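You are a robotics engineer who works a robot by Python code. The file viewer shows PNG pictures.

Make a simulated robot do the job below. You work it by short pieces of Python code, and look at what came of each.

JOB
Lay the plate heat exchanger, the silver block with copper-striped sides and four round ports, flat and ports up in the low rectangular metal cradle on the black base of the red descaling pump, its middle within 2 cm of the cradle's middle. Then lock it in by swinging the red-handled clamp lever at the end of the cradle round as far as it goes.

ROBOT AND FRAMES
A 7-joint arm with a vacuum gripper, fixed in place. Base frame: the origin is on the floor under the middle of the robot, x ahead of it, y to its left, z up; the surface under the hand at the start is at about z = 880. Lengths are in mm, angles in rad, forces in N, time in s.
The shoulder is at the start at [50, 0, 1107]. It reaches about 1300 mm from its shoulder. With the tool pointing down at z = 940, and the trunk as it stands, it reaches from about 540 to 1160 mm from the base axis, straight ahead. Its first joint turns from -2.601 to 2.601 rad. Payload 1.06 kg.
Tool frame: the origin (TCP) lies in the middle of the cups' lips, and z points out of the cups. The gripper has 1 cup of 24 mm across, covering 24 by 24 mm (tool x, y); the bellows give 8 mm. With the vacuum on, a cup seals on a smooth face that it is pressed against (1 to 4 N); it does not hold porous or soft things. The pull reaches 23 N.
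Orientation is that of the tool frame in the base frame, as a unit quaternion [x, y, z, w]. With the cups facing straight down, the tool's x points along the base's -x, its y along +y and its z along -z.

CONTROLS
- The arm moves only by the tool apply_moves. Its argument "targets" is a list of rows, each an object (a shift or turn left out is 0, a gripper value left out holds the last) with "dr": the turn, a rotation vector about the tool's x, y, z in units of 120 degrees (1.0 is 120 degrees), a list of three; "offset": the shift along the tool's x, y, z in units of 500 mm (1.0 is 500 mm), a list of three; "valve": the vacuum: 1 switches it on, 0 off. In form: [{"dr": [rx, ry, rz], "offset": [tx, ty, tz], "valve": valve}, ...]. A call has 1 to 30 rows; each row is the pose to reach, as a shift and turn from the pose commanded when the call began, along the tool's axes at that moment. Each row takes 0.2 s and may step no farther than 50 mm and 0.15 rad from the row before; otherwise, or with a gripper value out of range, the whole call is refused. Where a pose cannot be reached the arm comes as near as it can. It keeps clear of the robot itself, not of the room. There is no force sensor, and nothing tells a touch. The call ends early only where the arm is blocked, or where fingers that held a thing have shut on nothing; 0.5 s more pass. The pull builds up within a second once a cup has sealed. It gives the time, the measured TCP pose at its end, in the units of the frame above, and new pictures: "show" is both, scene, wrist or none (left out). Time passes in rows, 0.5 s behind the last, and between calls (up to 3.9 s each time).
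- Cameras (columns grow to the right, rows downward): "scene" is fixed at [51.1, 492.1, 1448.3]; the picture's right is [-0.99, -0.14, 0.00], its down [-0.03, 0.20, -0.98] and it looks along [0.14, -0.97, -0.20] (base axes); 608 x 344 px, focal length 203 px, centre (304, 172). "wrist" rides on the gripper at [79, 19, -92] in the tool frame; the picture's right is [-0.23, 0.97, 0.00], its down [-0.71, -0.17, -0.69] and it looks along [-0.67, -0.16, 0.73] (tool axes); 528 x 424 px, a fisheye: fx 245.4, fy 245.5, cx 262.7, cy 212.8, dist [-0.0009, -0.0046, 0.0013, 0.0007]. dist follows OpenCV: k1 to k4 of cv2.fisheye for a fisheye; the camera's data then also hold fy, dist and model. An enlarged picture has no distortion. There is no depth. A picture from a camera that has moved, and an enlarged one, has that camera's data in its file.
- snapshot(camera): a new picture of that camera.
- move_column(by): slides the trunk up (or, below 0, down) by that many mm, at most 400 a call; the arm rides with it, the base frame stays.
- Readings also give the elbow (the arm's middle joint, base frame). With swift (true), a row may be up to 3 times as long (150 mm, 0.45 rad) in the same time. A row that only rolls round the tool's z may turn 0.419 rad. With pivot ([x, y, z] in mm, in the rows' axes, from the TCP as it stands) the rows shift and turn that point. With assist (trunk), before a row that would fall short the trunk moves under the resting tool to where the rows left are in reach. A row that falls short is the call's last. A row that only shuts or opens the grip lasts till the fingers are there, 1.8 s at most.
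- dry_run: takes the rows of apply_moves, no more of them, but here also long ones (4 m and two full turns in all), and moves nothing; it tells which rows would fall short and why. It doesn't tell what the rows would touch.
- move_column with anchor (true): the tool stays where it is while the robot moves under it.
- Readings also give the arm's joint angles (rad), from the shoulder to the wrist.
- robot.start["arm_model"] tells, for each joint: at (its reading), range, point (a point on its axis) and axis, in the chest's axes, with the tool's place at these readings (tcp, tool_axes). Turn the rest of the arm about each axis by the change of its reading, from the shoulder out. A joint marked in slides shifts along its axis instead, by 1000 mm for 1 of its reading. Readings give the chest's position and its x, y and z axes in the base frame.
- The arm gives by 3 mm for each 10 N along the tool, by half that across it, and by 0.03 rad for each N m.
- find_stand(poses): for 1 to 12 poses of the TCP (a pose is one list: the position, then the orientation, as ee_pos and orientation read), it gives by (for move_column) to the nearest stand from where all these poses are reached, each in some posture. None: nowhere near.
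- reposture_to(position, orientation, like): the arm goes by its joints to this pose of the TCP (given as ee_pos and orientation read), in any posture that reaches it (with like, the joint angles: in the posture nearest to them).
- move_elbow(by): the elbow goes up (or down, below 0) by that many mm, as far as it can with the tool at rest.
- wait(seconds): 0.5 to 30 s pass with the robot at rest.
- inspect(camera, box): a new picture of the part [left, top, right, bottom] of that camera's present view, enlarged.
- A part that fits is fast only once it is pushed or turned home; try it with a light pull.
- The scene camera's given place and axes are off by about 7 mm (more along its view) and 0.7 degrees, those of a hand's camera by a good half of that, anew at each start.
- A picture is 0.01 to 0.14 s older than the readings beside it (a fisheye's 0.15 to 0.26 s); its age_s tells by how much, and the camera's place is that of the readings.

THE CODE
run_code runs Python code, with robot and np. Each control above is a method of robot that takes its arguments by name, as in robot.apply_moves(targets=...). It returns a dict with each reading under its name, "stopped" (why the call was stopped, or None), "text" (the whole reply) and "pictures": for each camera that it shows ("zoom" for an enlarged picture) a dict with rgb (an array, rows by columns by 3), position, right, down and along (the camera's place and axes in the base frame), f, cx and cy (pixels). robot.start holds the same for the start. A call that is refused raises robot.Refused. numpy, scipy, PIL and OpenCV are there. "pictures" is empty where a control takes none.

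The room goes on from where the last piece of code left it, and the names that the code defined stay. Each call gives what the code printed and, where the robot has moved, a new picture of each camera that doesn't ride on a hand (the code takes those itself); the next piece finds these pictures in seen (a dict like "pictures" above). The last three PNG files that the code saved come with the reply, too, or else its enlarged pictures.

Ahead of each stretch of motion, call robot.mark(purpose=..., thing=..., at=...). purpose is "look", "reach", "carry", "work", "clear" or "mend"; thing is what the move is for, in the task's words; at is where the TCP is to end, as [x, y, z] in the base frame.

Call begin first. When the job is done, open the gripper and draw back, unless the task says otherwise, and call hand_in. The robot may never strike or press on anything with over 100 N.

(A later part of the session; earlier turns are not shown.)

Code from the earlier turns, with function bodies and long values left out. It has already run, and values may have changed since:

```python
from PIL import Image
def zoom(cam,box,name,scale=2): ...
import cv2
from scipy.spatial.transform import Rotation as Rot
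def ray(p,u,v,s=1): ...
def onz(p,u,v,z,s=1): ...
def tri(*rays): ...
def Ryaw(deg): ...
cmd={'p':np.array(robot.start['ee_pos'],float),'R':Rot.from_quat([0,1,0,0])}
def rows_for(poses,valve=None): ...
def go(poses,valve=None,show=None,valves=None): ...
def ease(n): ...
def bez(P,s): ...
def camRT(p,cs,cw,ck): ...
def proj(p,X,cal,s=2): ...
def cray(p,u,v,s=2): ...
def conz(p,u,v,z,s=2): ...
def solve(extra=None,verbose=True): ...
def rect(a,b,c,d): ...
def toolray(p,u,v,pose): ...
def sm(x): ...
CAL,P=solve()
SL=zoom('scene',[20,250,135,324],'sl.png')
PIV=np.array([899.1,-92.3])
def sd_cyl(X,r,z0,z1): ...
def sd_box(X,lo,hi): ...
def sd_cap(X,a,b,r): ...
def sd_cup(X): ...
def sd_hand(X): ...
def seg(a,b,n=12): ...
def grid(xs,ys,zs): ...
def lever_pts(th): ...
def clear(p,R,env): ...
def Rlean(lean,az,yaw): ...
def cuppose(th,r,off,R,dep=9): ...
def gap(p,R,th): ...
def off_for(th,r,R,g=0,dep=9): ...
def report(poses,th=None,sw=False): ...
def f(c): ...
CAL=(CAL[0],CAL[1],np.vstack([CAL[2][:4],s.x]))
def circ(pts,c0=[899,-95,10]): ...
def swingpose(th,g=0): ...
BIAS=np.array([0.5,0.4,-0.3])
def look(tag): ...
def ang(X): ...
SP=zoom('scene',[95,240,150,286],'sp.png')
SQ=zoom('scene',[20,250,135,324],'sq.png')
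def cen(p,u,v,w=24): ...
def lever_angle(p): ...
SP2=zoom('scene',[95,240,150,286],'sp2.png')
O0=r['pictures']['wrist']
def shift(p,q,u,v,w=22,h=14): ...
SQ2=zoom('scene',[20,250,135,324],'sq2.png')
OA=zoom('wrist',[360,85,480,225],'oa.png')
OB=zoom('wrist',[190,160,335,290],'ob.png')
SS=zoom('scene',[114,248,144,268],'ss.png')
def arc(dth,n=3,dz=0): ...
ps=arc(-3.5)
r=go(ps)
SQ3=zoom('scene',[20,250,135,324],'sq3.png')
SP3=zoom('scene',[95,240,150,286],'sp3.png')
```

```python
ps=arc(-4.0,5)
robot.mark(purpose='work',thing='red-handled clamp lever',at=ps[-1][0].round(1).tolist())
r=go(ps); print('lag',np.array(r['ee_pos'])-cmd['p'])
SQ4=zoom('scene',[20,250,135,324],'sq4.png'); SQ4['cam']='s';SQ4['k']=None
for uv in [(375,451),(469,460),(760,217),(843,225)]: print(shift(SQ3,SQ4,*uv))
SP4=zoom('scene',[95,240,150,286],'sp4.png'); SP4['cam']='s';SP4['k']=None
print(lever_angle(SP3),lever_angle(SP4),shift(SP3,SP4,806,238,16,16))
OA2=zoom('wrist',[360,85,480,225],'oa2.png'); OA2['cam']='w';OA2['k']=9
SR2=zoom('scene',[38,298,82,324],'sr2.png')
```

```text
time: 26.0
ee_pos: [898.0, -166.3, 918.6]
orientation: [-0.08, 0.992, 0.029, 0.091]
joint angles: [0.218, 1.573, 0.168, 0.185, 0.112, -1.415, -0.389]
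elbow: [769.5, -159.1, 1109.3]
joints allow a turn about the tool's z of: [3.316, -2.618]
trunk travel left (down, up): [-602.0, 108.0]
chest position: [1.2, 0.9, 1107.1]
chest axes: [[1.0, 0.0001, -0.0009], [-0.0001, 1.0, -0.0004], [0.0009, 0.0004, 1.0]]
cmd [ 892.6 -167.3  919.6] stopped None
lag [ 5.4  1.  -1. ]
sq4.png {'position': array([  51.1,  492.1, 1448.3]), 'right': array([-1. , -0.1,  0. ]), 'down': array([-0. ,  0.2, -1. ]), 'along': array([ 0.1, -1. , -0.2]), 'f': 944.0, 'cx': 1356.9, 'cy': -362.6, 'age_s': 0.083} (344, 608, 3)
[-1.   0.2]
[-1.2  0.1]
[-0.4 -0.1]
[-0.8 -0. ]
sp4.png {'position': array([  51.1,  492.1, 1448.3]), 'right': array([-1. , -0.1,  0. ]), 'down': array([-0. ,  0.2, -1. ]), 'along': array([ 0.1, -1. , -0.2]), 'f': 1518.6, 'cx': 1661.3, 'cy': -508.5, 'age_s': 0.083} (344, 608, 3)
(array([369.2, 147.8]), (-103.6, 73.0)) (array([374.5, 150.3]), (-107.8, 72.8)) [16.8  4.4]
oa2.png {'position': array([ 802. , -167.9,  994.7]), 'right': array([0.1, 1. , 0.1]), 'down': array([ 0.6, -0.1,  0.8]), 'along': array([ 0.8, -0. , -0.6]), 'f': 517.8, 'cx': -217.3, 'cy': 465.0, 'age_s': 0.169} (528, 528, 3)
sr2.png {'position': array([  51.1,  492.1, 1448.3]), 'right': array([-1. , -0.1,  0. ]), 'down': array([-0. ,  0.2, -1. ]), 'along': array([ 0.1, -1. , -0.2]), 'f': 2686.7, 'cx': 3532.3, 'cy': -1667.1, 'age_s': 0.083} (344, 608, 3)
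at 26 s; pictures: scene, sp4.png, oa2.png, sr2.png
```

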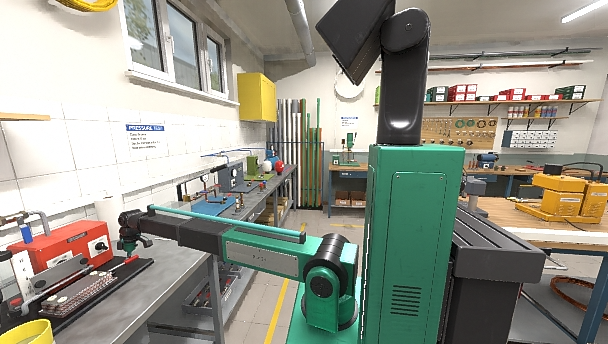

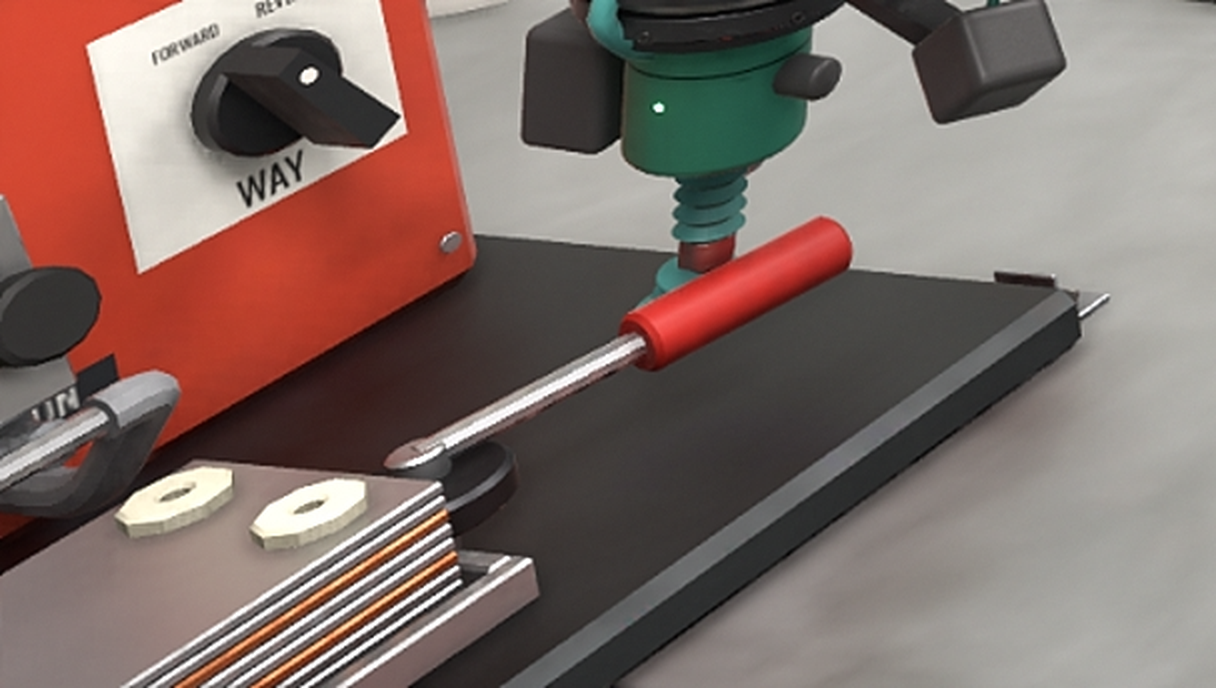

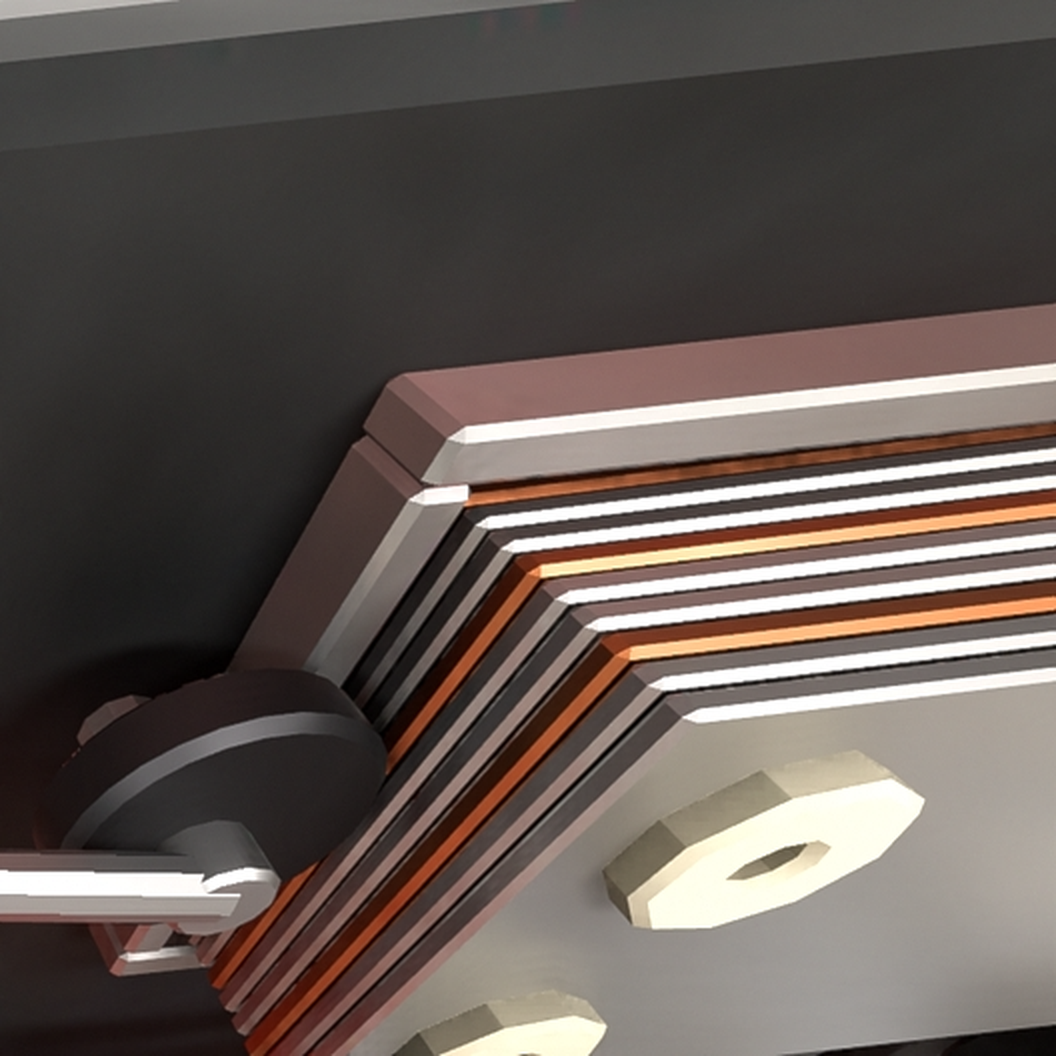

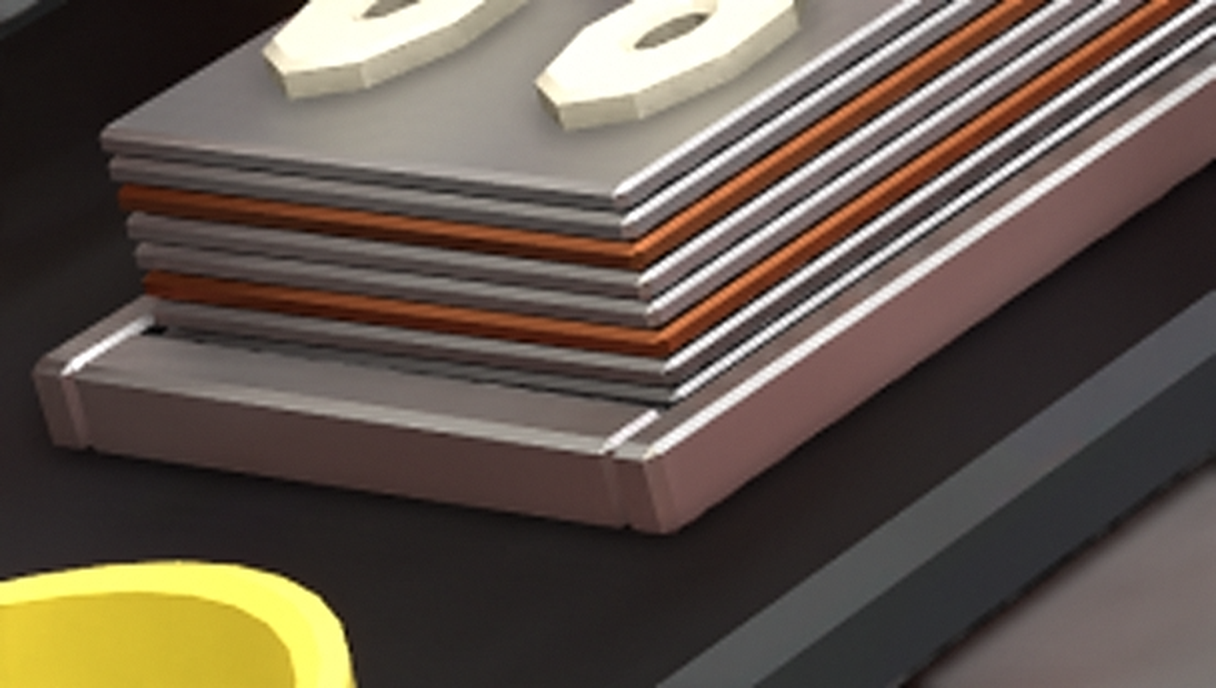

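```python
def arc2(dth,n=3):
    p0=cmd['p'].copy(); out=[]
    for s in np.arange(1,n+1)/n:
        Z=Rot.from_euler('z',dth*s,degrees=True); v=Z.apply([*(p0[:2]-PIV),0]); out.append((np.array([*(PIV+v[:2]),p0[2]]),Z*cmd['R']))
    return out
import io,contextlib
def push(dth):
    with contextlib.redirect_stdout(io.StringIO()):
        r=go(arc2(dth)); q=zoom('scene',[20,250,135,324],'sq5.png'); q['cam']='s';q['k']=None
    lag=np.array(r['ee_pos'])-cmd['p']
    try: sh=[shift(SQ4,q,*uv) for uv in [(375,451),(760,217),(843,225)]]
    except Exception as e: sh=[np.array([9,9])]
    print('cmd',ang(cmd['p']),'meas',ang(np.array(r['ee_pos'])),'lag',lag,np.linalg.norm(lag[:2]).round(1),r['chest axes'][2],r['stopped'],sh)
    return r,lag,max(np.abs(s).max() for s in sh)
robot.mark(purpose='work',thing='red-handled clamp lever',at=arc2(-54)[-1][0].round(1).tolist())
for i in range(5):
    r,lag,sh=push(-5.5)
    if r['stopped'] or np.linalg.norm(lag[:2])>7.3 or abs(lag[2])>3 or sh>3.5: break
P0,SO2=look('p')
```

```text
cmd (-100.4, 75.3) meas (-95.9, 75.3) lag [ 5.9 -0.9  0. ] 6.0 [0.0009, 0.0003, 1.0] None [array([-0.6, -0. ], dtype=float32), array([-0.1, -0.2], dtype=float32), array([-0.9,  0.1], dtype=float32)]
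cmd (-105.9, 75.3) meas (-102.2, 75.0) lag [ 4.7 -0.9 -0.8] 4.8 [0.0008, 0.0002, 1.0] None [array([-1.2,  0. ], dtype=float32), array([-0.3, -0.2], dtype=float32), array([-0.9,  0. ], dtype=float32)]
cmd (-111.4, 75.3) meas (-108.0, 74.5) lag [ 4.5 -0.8 -1.6] 4.6 [0.0008, 0.0001, 1.0] None [array([-1.8,  0.1], dtype=float32), array([-0.4, -0.3], dtype=float32), array([-1.1,  0. ], dtype=float32)]
cmd (-116.9, 75.3) meas (-113.4, 75.4) lag [ 4.1 -2.1 -1.7] 4.6 [0.0007, 0.0001, 1.0] None [array([-2.2,  0.2], dtype=float32), array([-0.3, -0.3], dtype=float32), array([-1.2,  0.1], dtype=float32)]
cmd (-122.4, 75.3) meas (-118.8, 75.3) lag [ 4.  -2.5 -1.1] 4.7 [0.0006, -0.0001, 1.0] None [array([-2.5,  0.3], dtype=float32), array([-0.3, -0.3], dtype=float32), array([-1.3,  0.3], dtype=float32)]
p_s.png {'position': array([  51.1,  492.1, 1448.3]), 'right': array([-1. , -0.1,  0. ]), 'down': array([-0. ,  0.2, -1. ]), 'along': array([ 0.1, -1. , -0.2]), 'f': 784.9, 'cx': 1111.8, 'cy': -243.5, 'age_s': 0.099} (344, 608, 3)
at 31 s; pictures: scene, sq5.png, p_w.png, p_s.png
```

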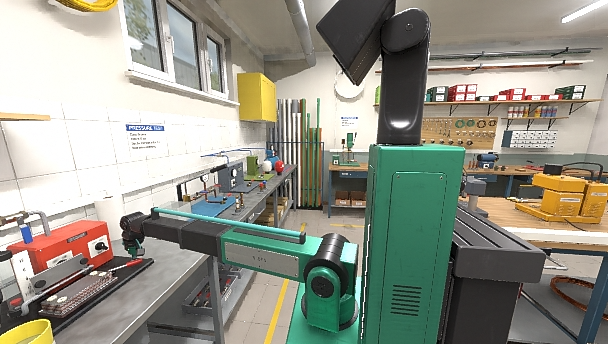

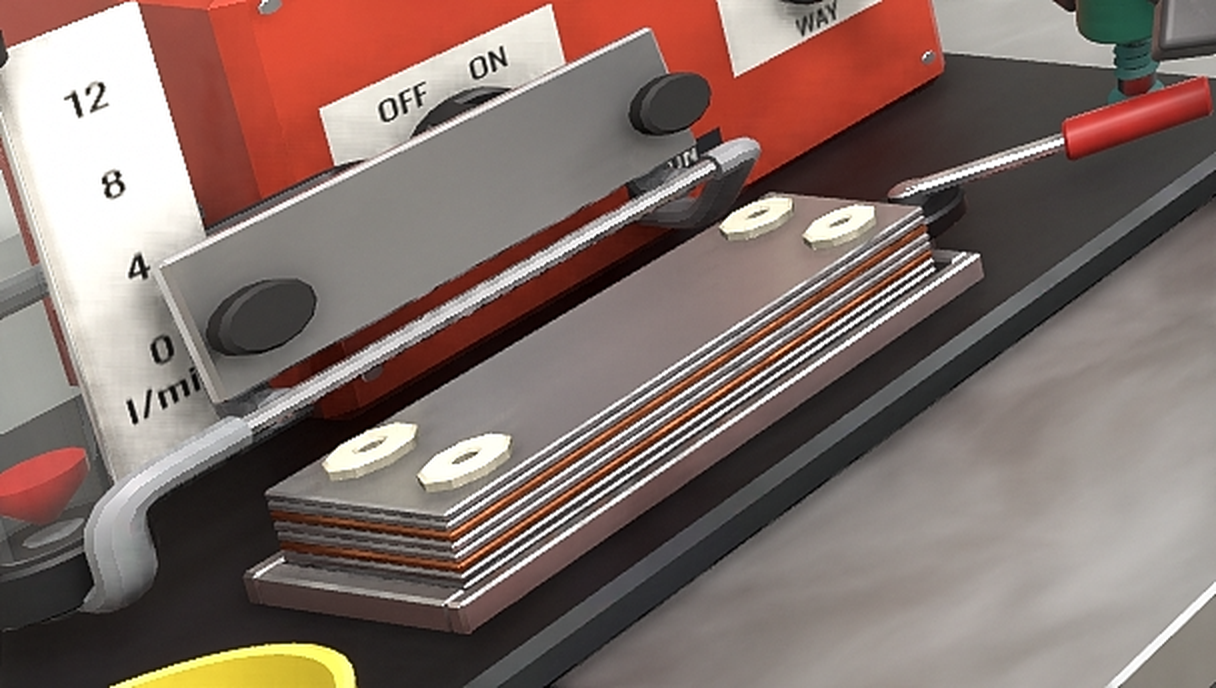

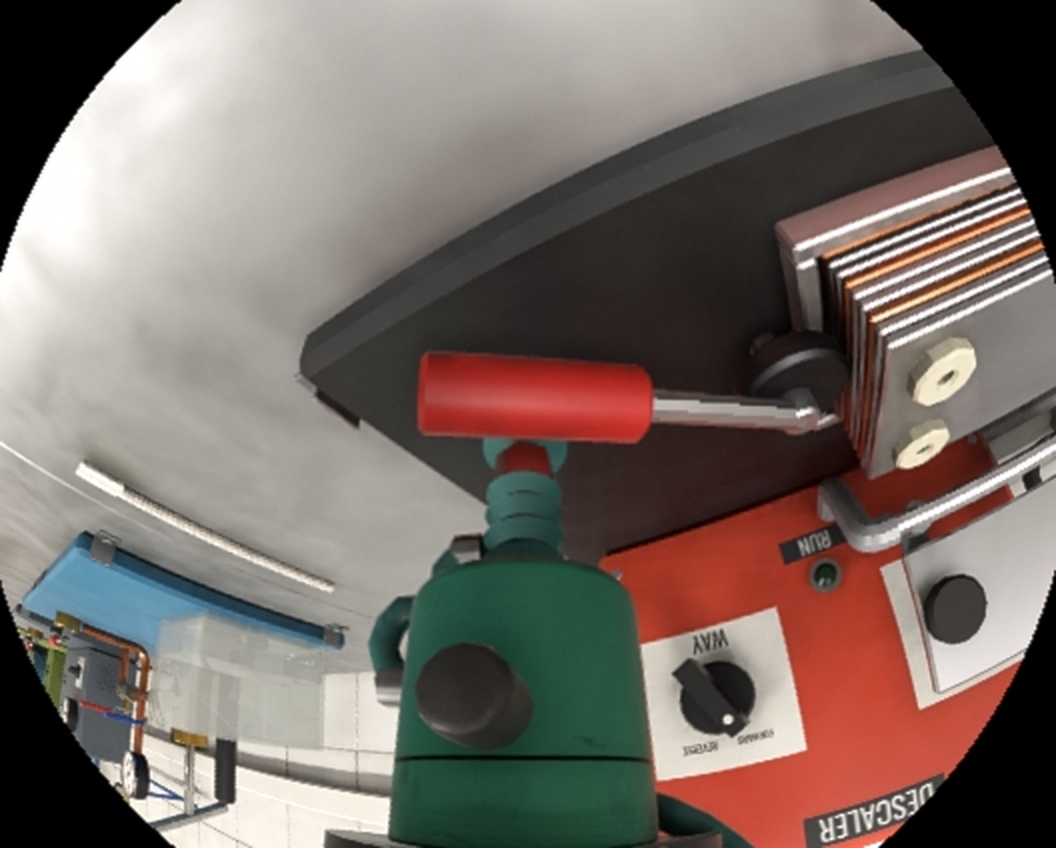

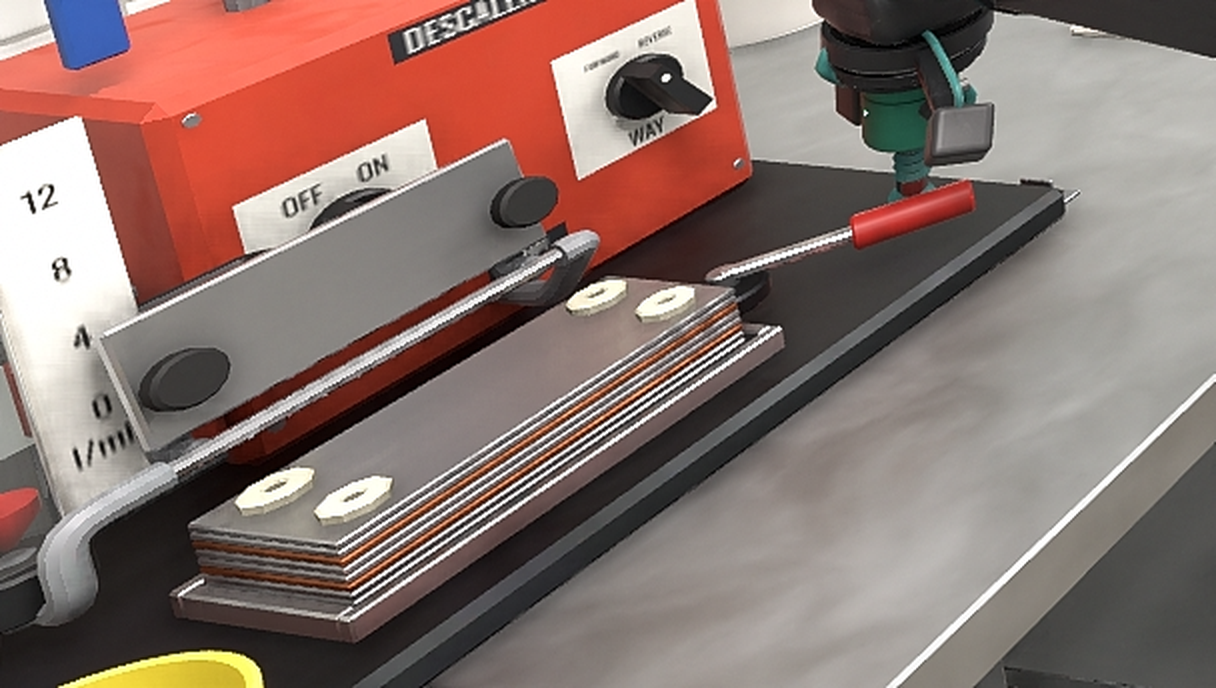

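```python
for i in range(8):
    r,lag,sh=push(-5.0 if i<4 else -4.0)
    if r['stopped'] or np.linalg.norm(lag[:2])>6.6 or abs(lag[2])>3.5 or sh>4.5: break
Q0,SO3=look('q')
```

```text
cmd (-127.4, 75.3) meas (-124.3, 75.6) lag [ 3.1 -2.6 -0.4] 4.1 [0.0006, -0.0001, 1.0] None [array([-2.7,  0.2], dtype=float32), array([-0.4, -0.3], dtype=float32), array([-1.4,  0.3], dtype=float32)]
cmd (-132.4, 75.3) meas (-129.1, 75.9) lag [ 2.9 -3.3 -0.6] 4.4 [0.0007, -0.0002, 1.0] None [array([-3. ,  0.1], dtype=float32), array([-0.4, -0.4], dtype=float32), array([-1.5,  0.4], dtype=float32)]
cmd (-137.4, 75.3) meas (-134.5, 75.9) lag [ 2.2 -3.2 -0.6] 3.9 [0.0004, -0.0003, 1.0] None [array([-3.3,  0.1], dtype=float32), array([-0.2, -0.4], dtype=float32), array([-1.6,  0.3], dtype=float32)]
cmd (-142.4, 75.3) meas (-139.9, 74.7) lag [ 2.5 -2.2 -0.7] 3.4 [0.0005, -0.0003, 1.0] None [array([-3.5,  0.1], dtype=float32), array([-0.3, -0.4], dtype=float32), array([-1.7,  0.4], dtype=float32)]
cmd (-146.4, 75.3) meas (-142.6, 75.5) lag [ 2.7 -4.2 -0.1] 5.0 [0.0004, -0.0003, 1.0] None [array([-4. ,  0.2], dtype=float32), array([-0.3, -0.4], dtype=float32), array([-1.7,  0.4], dtype=float32)]
cmd (-150.4, 75.3) meas (-144.3, 76.9) lag [ 3.  -7.7 -1.8] 8.3 [0.0006, -0.0009, 1.0] None [array([-4.1,  0.2], dtype=float32), array([-0.3, -0.3], dtype=float32), array([-1.8,  0.6], dtype=float32)]
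q_s.png {'position': array([  51.1,  492.1, 1448.3]), 'right': array([-1. , -0.1,  0. ]), 'down': array([-0. ,  0.2, -1. ]), 'along': array([ 0.1, -1. , -0.2]), 'f': 784.9, 'cx': 1111.8, 'cy': -243.5, 'age_s': 0.064} (344, 608, 3)
at 37 s; pictures: scene, sq5.png, q_w.png, q_s.png
```

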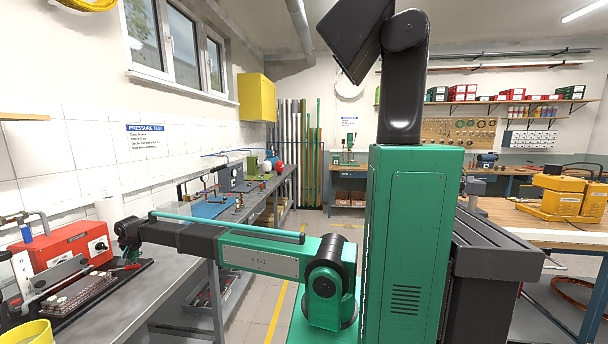

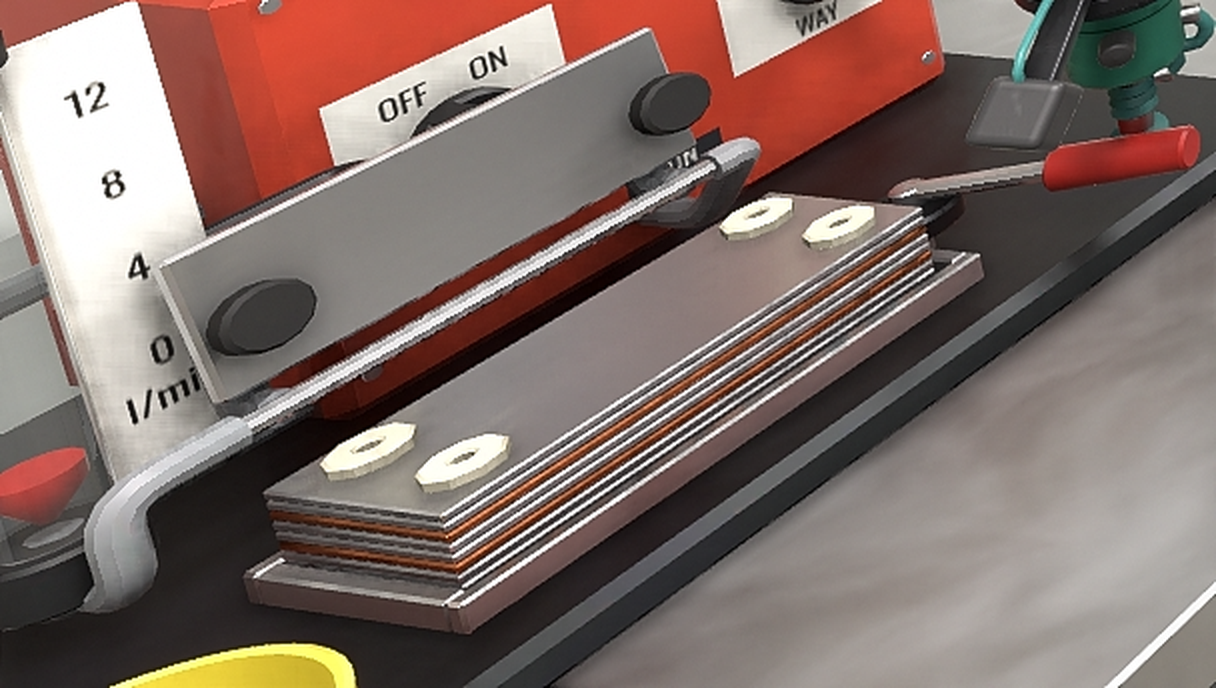

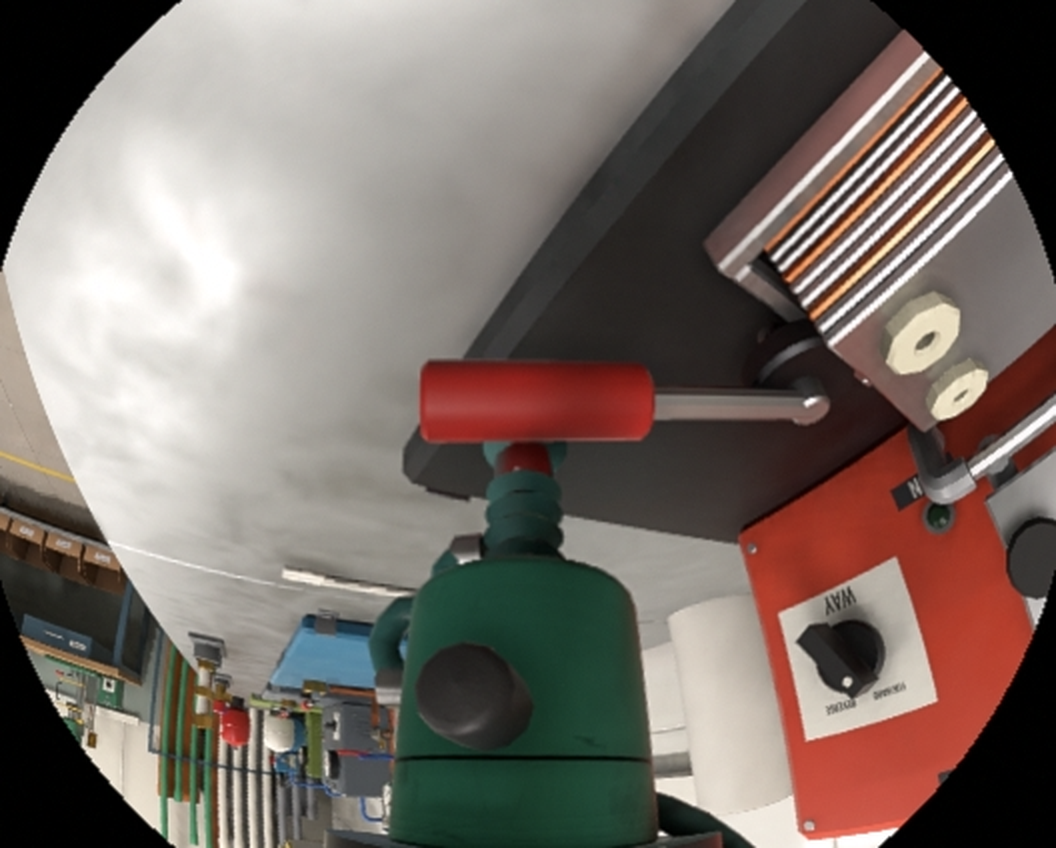

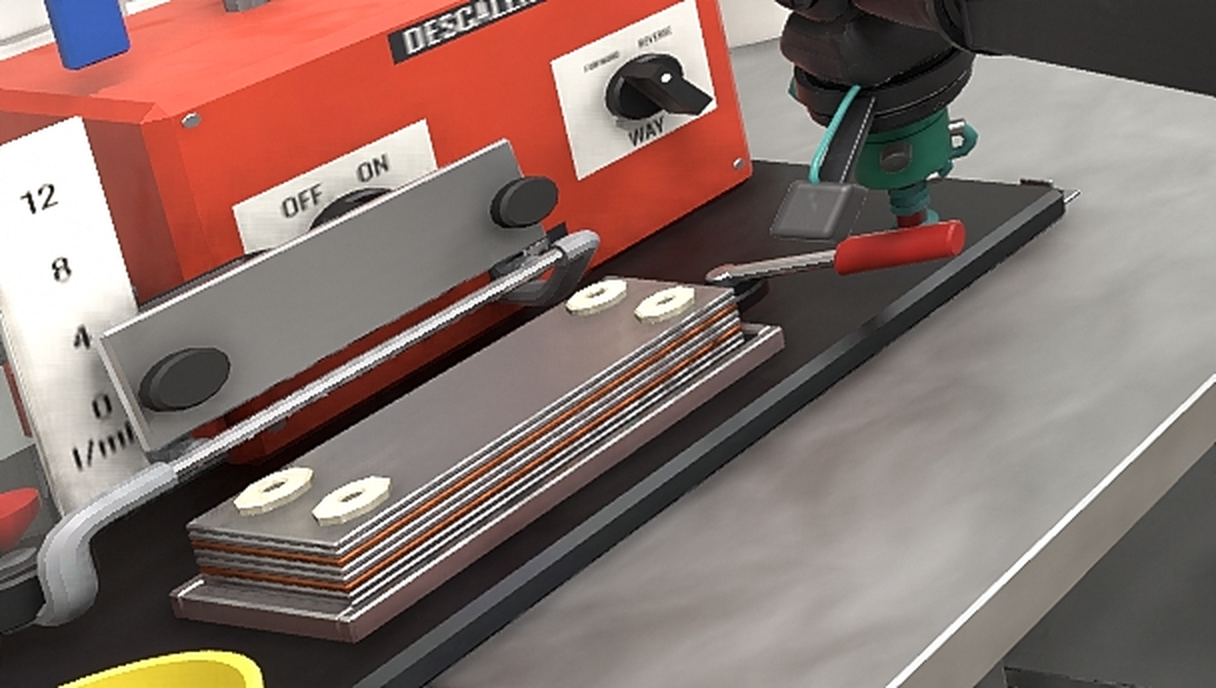

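```python
X,e=tri(cray(Q0,653,404),cray(SO3,843,256)); print(X,e,ang(X)); X,e=tri(cray(Q0,424,400),cray(SO3,956,238)); print(X,e,ang(X))
p0=cmd['p'].copy(); Rs=cmd['R']; back=np.array([0.42,-0.906,0])
end=np.array([790,-165,1060.])
Re=Ryaw(0); dv=(Rs.inv()*Re).as_rotvec()
N=16
poses=[(bez([p0,p0+back*45,p0+back*45+[0,0,10],p0+back*40+[0,0,90],end],s),Rs*Rot.from_rotvec(dv*sm((t-0.25)/0.75))) for s,t in zip(ease(N),np.arange(1,N+1)/N)]
report(poses[:9],[-155]*9)
robot.mark(purpose='clear',thing='red-handled clamp lever',at=end.tolist())
r=go(poses,valve=0)
F0,SF=look('f')
FA=zoom('wrist',[250,100,450,300],'fa.png'); FA['cam']='w';FA['k']=9
print(shift(SO3,SF,950,240,12,12))
```

```text
[ 861.9 -118.6  923.8] [0.8, 0.8] (-144.7, 45.5)
[ 809.5 -134.   929. ] [0.3, 0.3] (-155.1, 98.8)
0 [ 834.5 -131.3  919.6] cup lever -13.0 hand lever 28.3
1 [ 836.7 -136.   919.7] cup lever -7.9 hand lever 27.7
2 [ 839.7 -142.5  920.3] cup lever -0.7 hand lever 27.6
3 [ 842.9 -149.5  921.8] cup lever 6.8 hand lever 29.0
4 [ 845.7 -155.8  925.3] cup lever 13.0 hand lever 33.3
5 [ 847.6 -160.9  931.6] cup lever 18.8 hand lever 41.0
6 [ 848.2 -164.3  941.3] cup lever 24.1 hand lever 51.9
7 [ 846.9 -166.2  954.6] cup lever 31.6 hand lever 65.8
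8 [ 843.6 -166.9  971. ] cup lever 42.8 hand lever 82.4
time: 40.1
ee_pos: [790.6, -166.9, 1059.6]
orientation: [0.001, 1.0, -0.001, 0.0]
joint angles: [0.222, 1.759, 0.138, 0.154, -0.002, -1.759, -0.222]
elbow: [692.7, -145.2, 1235.5]
joints allow a turn about the tool's z of: [3.142, -2.793]
trunk travel left (down, up): [-602.0, 108.0]
chest position: [0.2, -0.8, 1107.9]
chest axes: [[1.0, 0.0, 0.0], [0.0, 1.0, 0.0], [0.0, 0.0, 1.0]]
cmd [ 790. -165. 1060.] stopped None
f_s.png {'position': array([  51.1,  492.1, 1448.3]), 'right': array([-1. , -0.1,  0. ]), 'down': array([-0. ,  0.2, -1. ]), 'along': array([ 0.1, -1. , -0.2]), 'f': 784.9, 'cx': 1111.8, 'cy': -243.5, 'age_s': 0.068} (344, 608, 3)
fa.png {'position': array([ 711.1, -148.2, 1149.3]), 'right': array([ 0.2,  1. , -0. ]), 'down': array([ 0.7, -0.2,  0.7]), 'along': array([ 0.7, -0.2, -0.7]), 'f': 471.2, 'cx': 26.1, 'cy': 303.1, 'age_s': 0.188} (528, 528, 3)
[-1.4  1.7]
at 40 s; pictures: scene, f_w.png, f_s.png, fa.png
```

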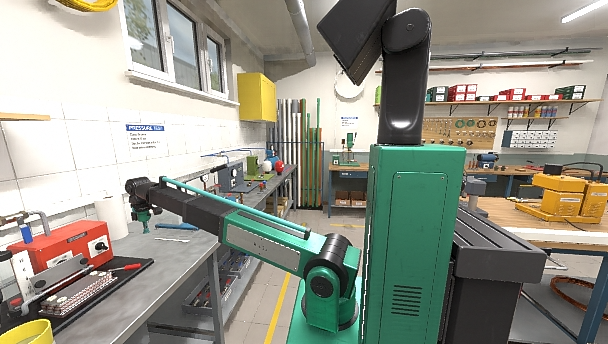

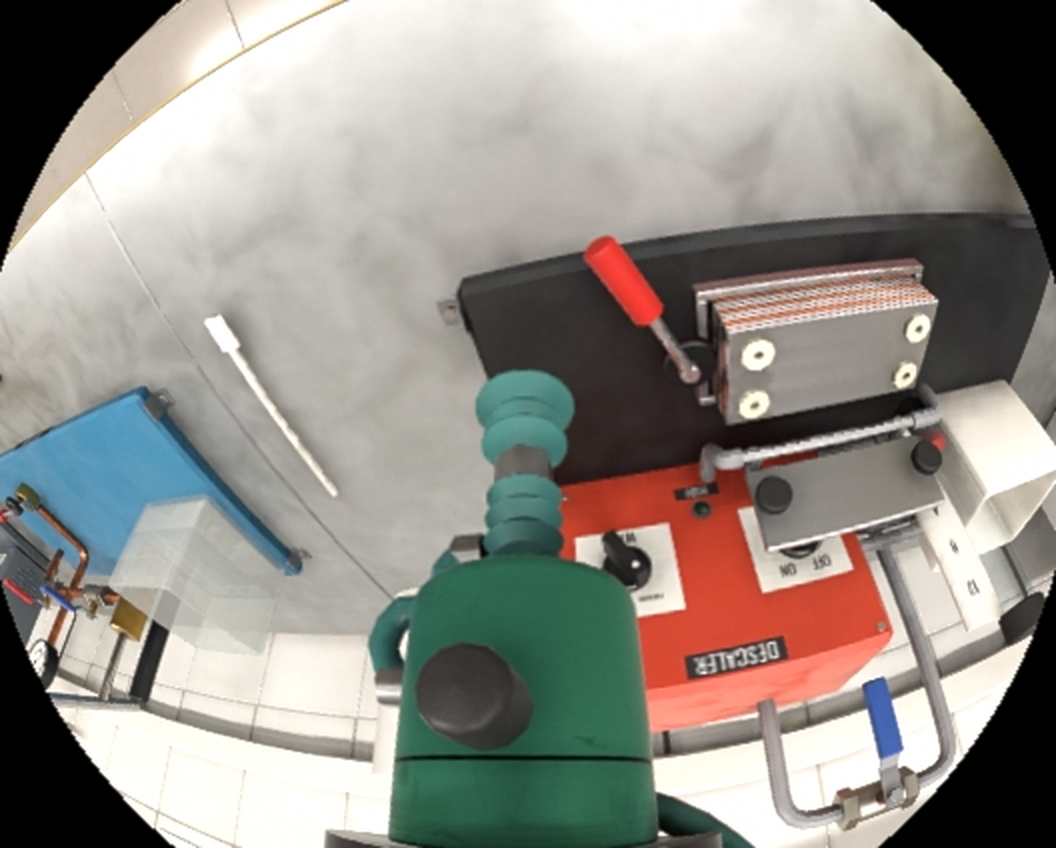

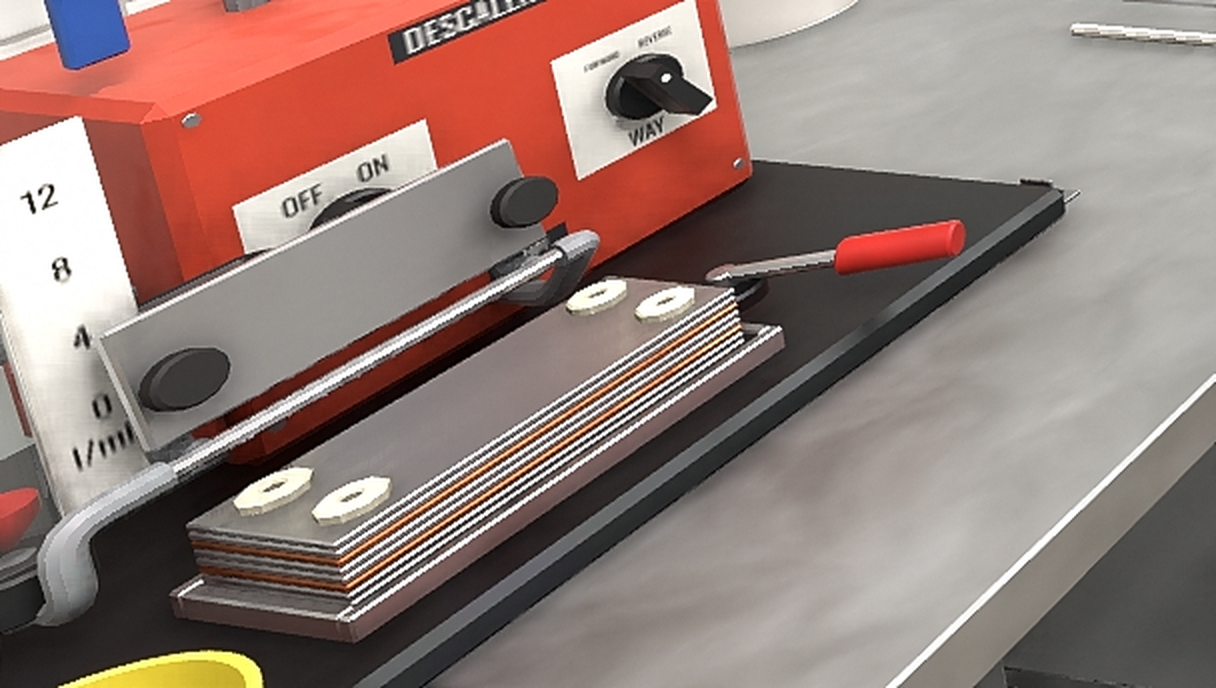

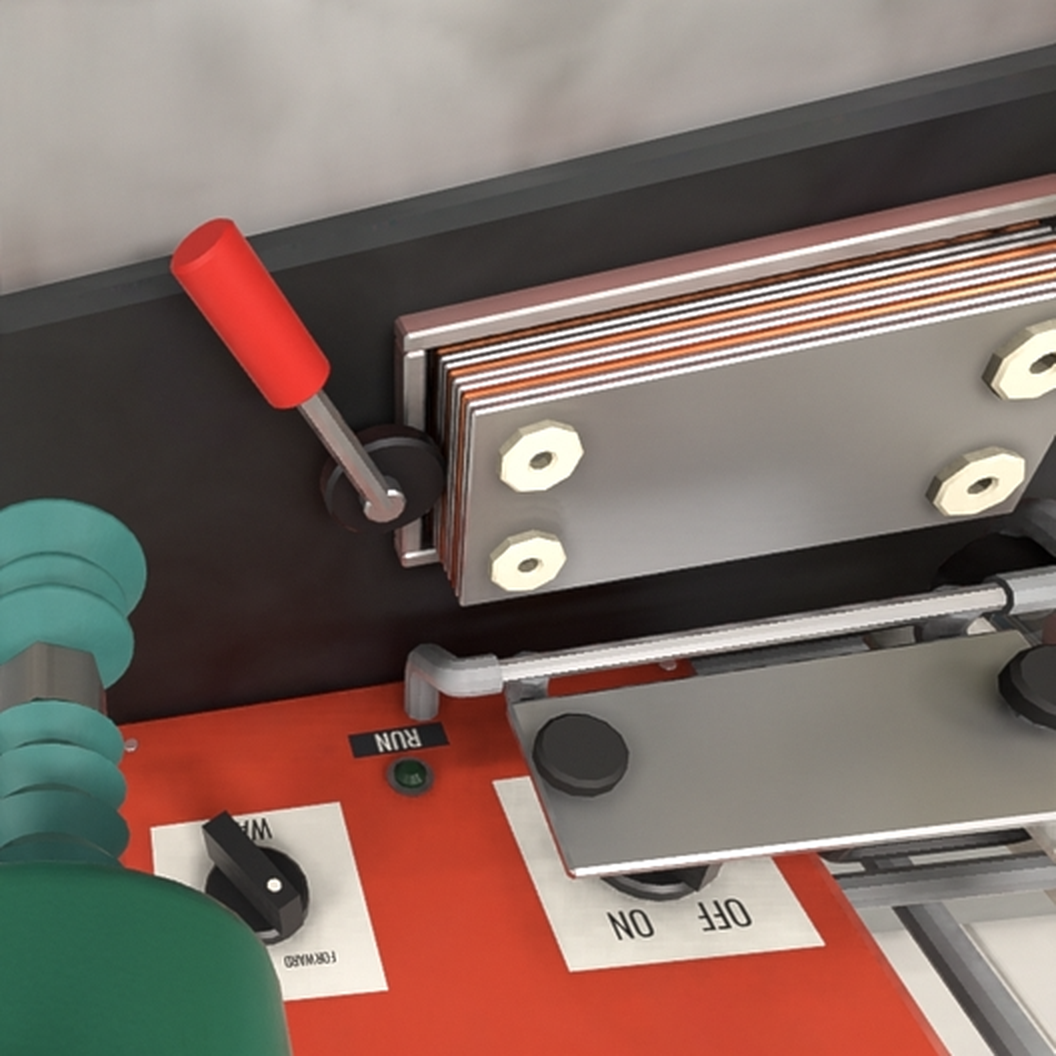

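```python
Q=[tri(cray(FA,*a),cray(SF,*b))[0] for a,b in [((541,459),(664,301)),((528,565),(596,295)),((983,485),(274,489)),((1044,364),(352,498))]]
print(np.array(Q)); print('centre',np.mean(Q,0),'cradle',np.mean([P[n] for n in('c1','c2','c3','c4')],0))
print('lever',ang(tri(cray(FA,203,246),cray(SF,956,238))[0]))
```

```text
[[881.  -55.3 944. ]
 [919.  -55.  943.6]
 [917.   61.3 943.6]
 [879.8  60.7 943.5]]
centre [899.2   2.9 943.7] cradle [899.3   0.4 911.4]
lever (-154.8, 98.9)
at 40 s; pictures: none, as the robot has not moved
```

Request:
hand_in()

```text
Handed in.
```

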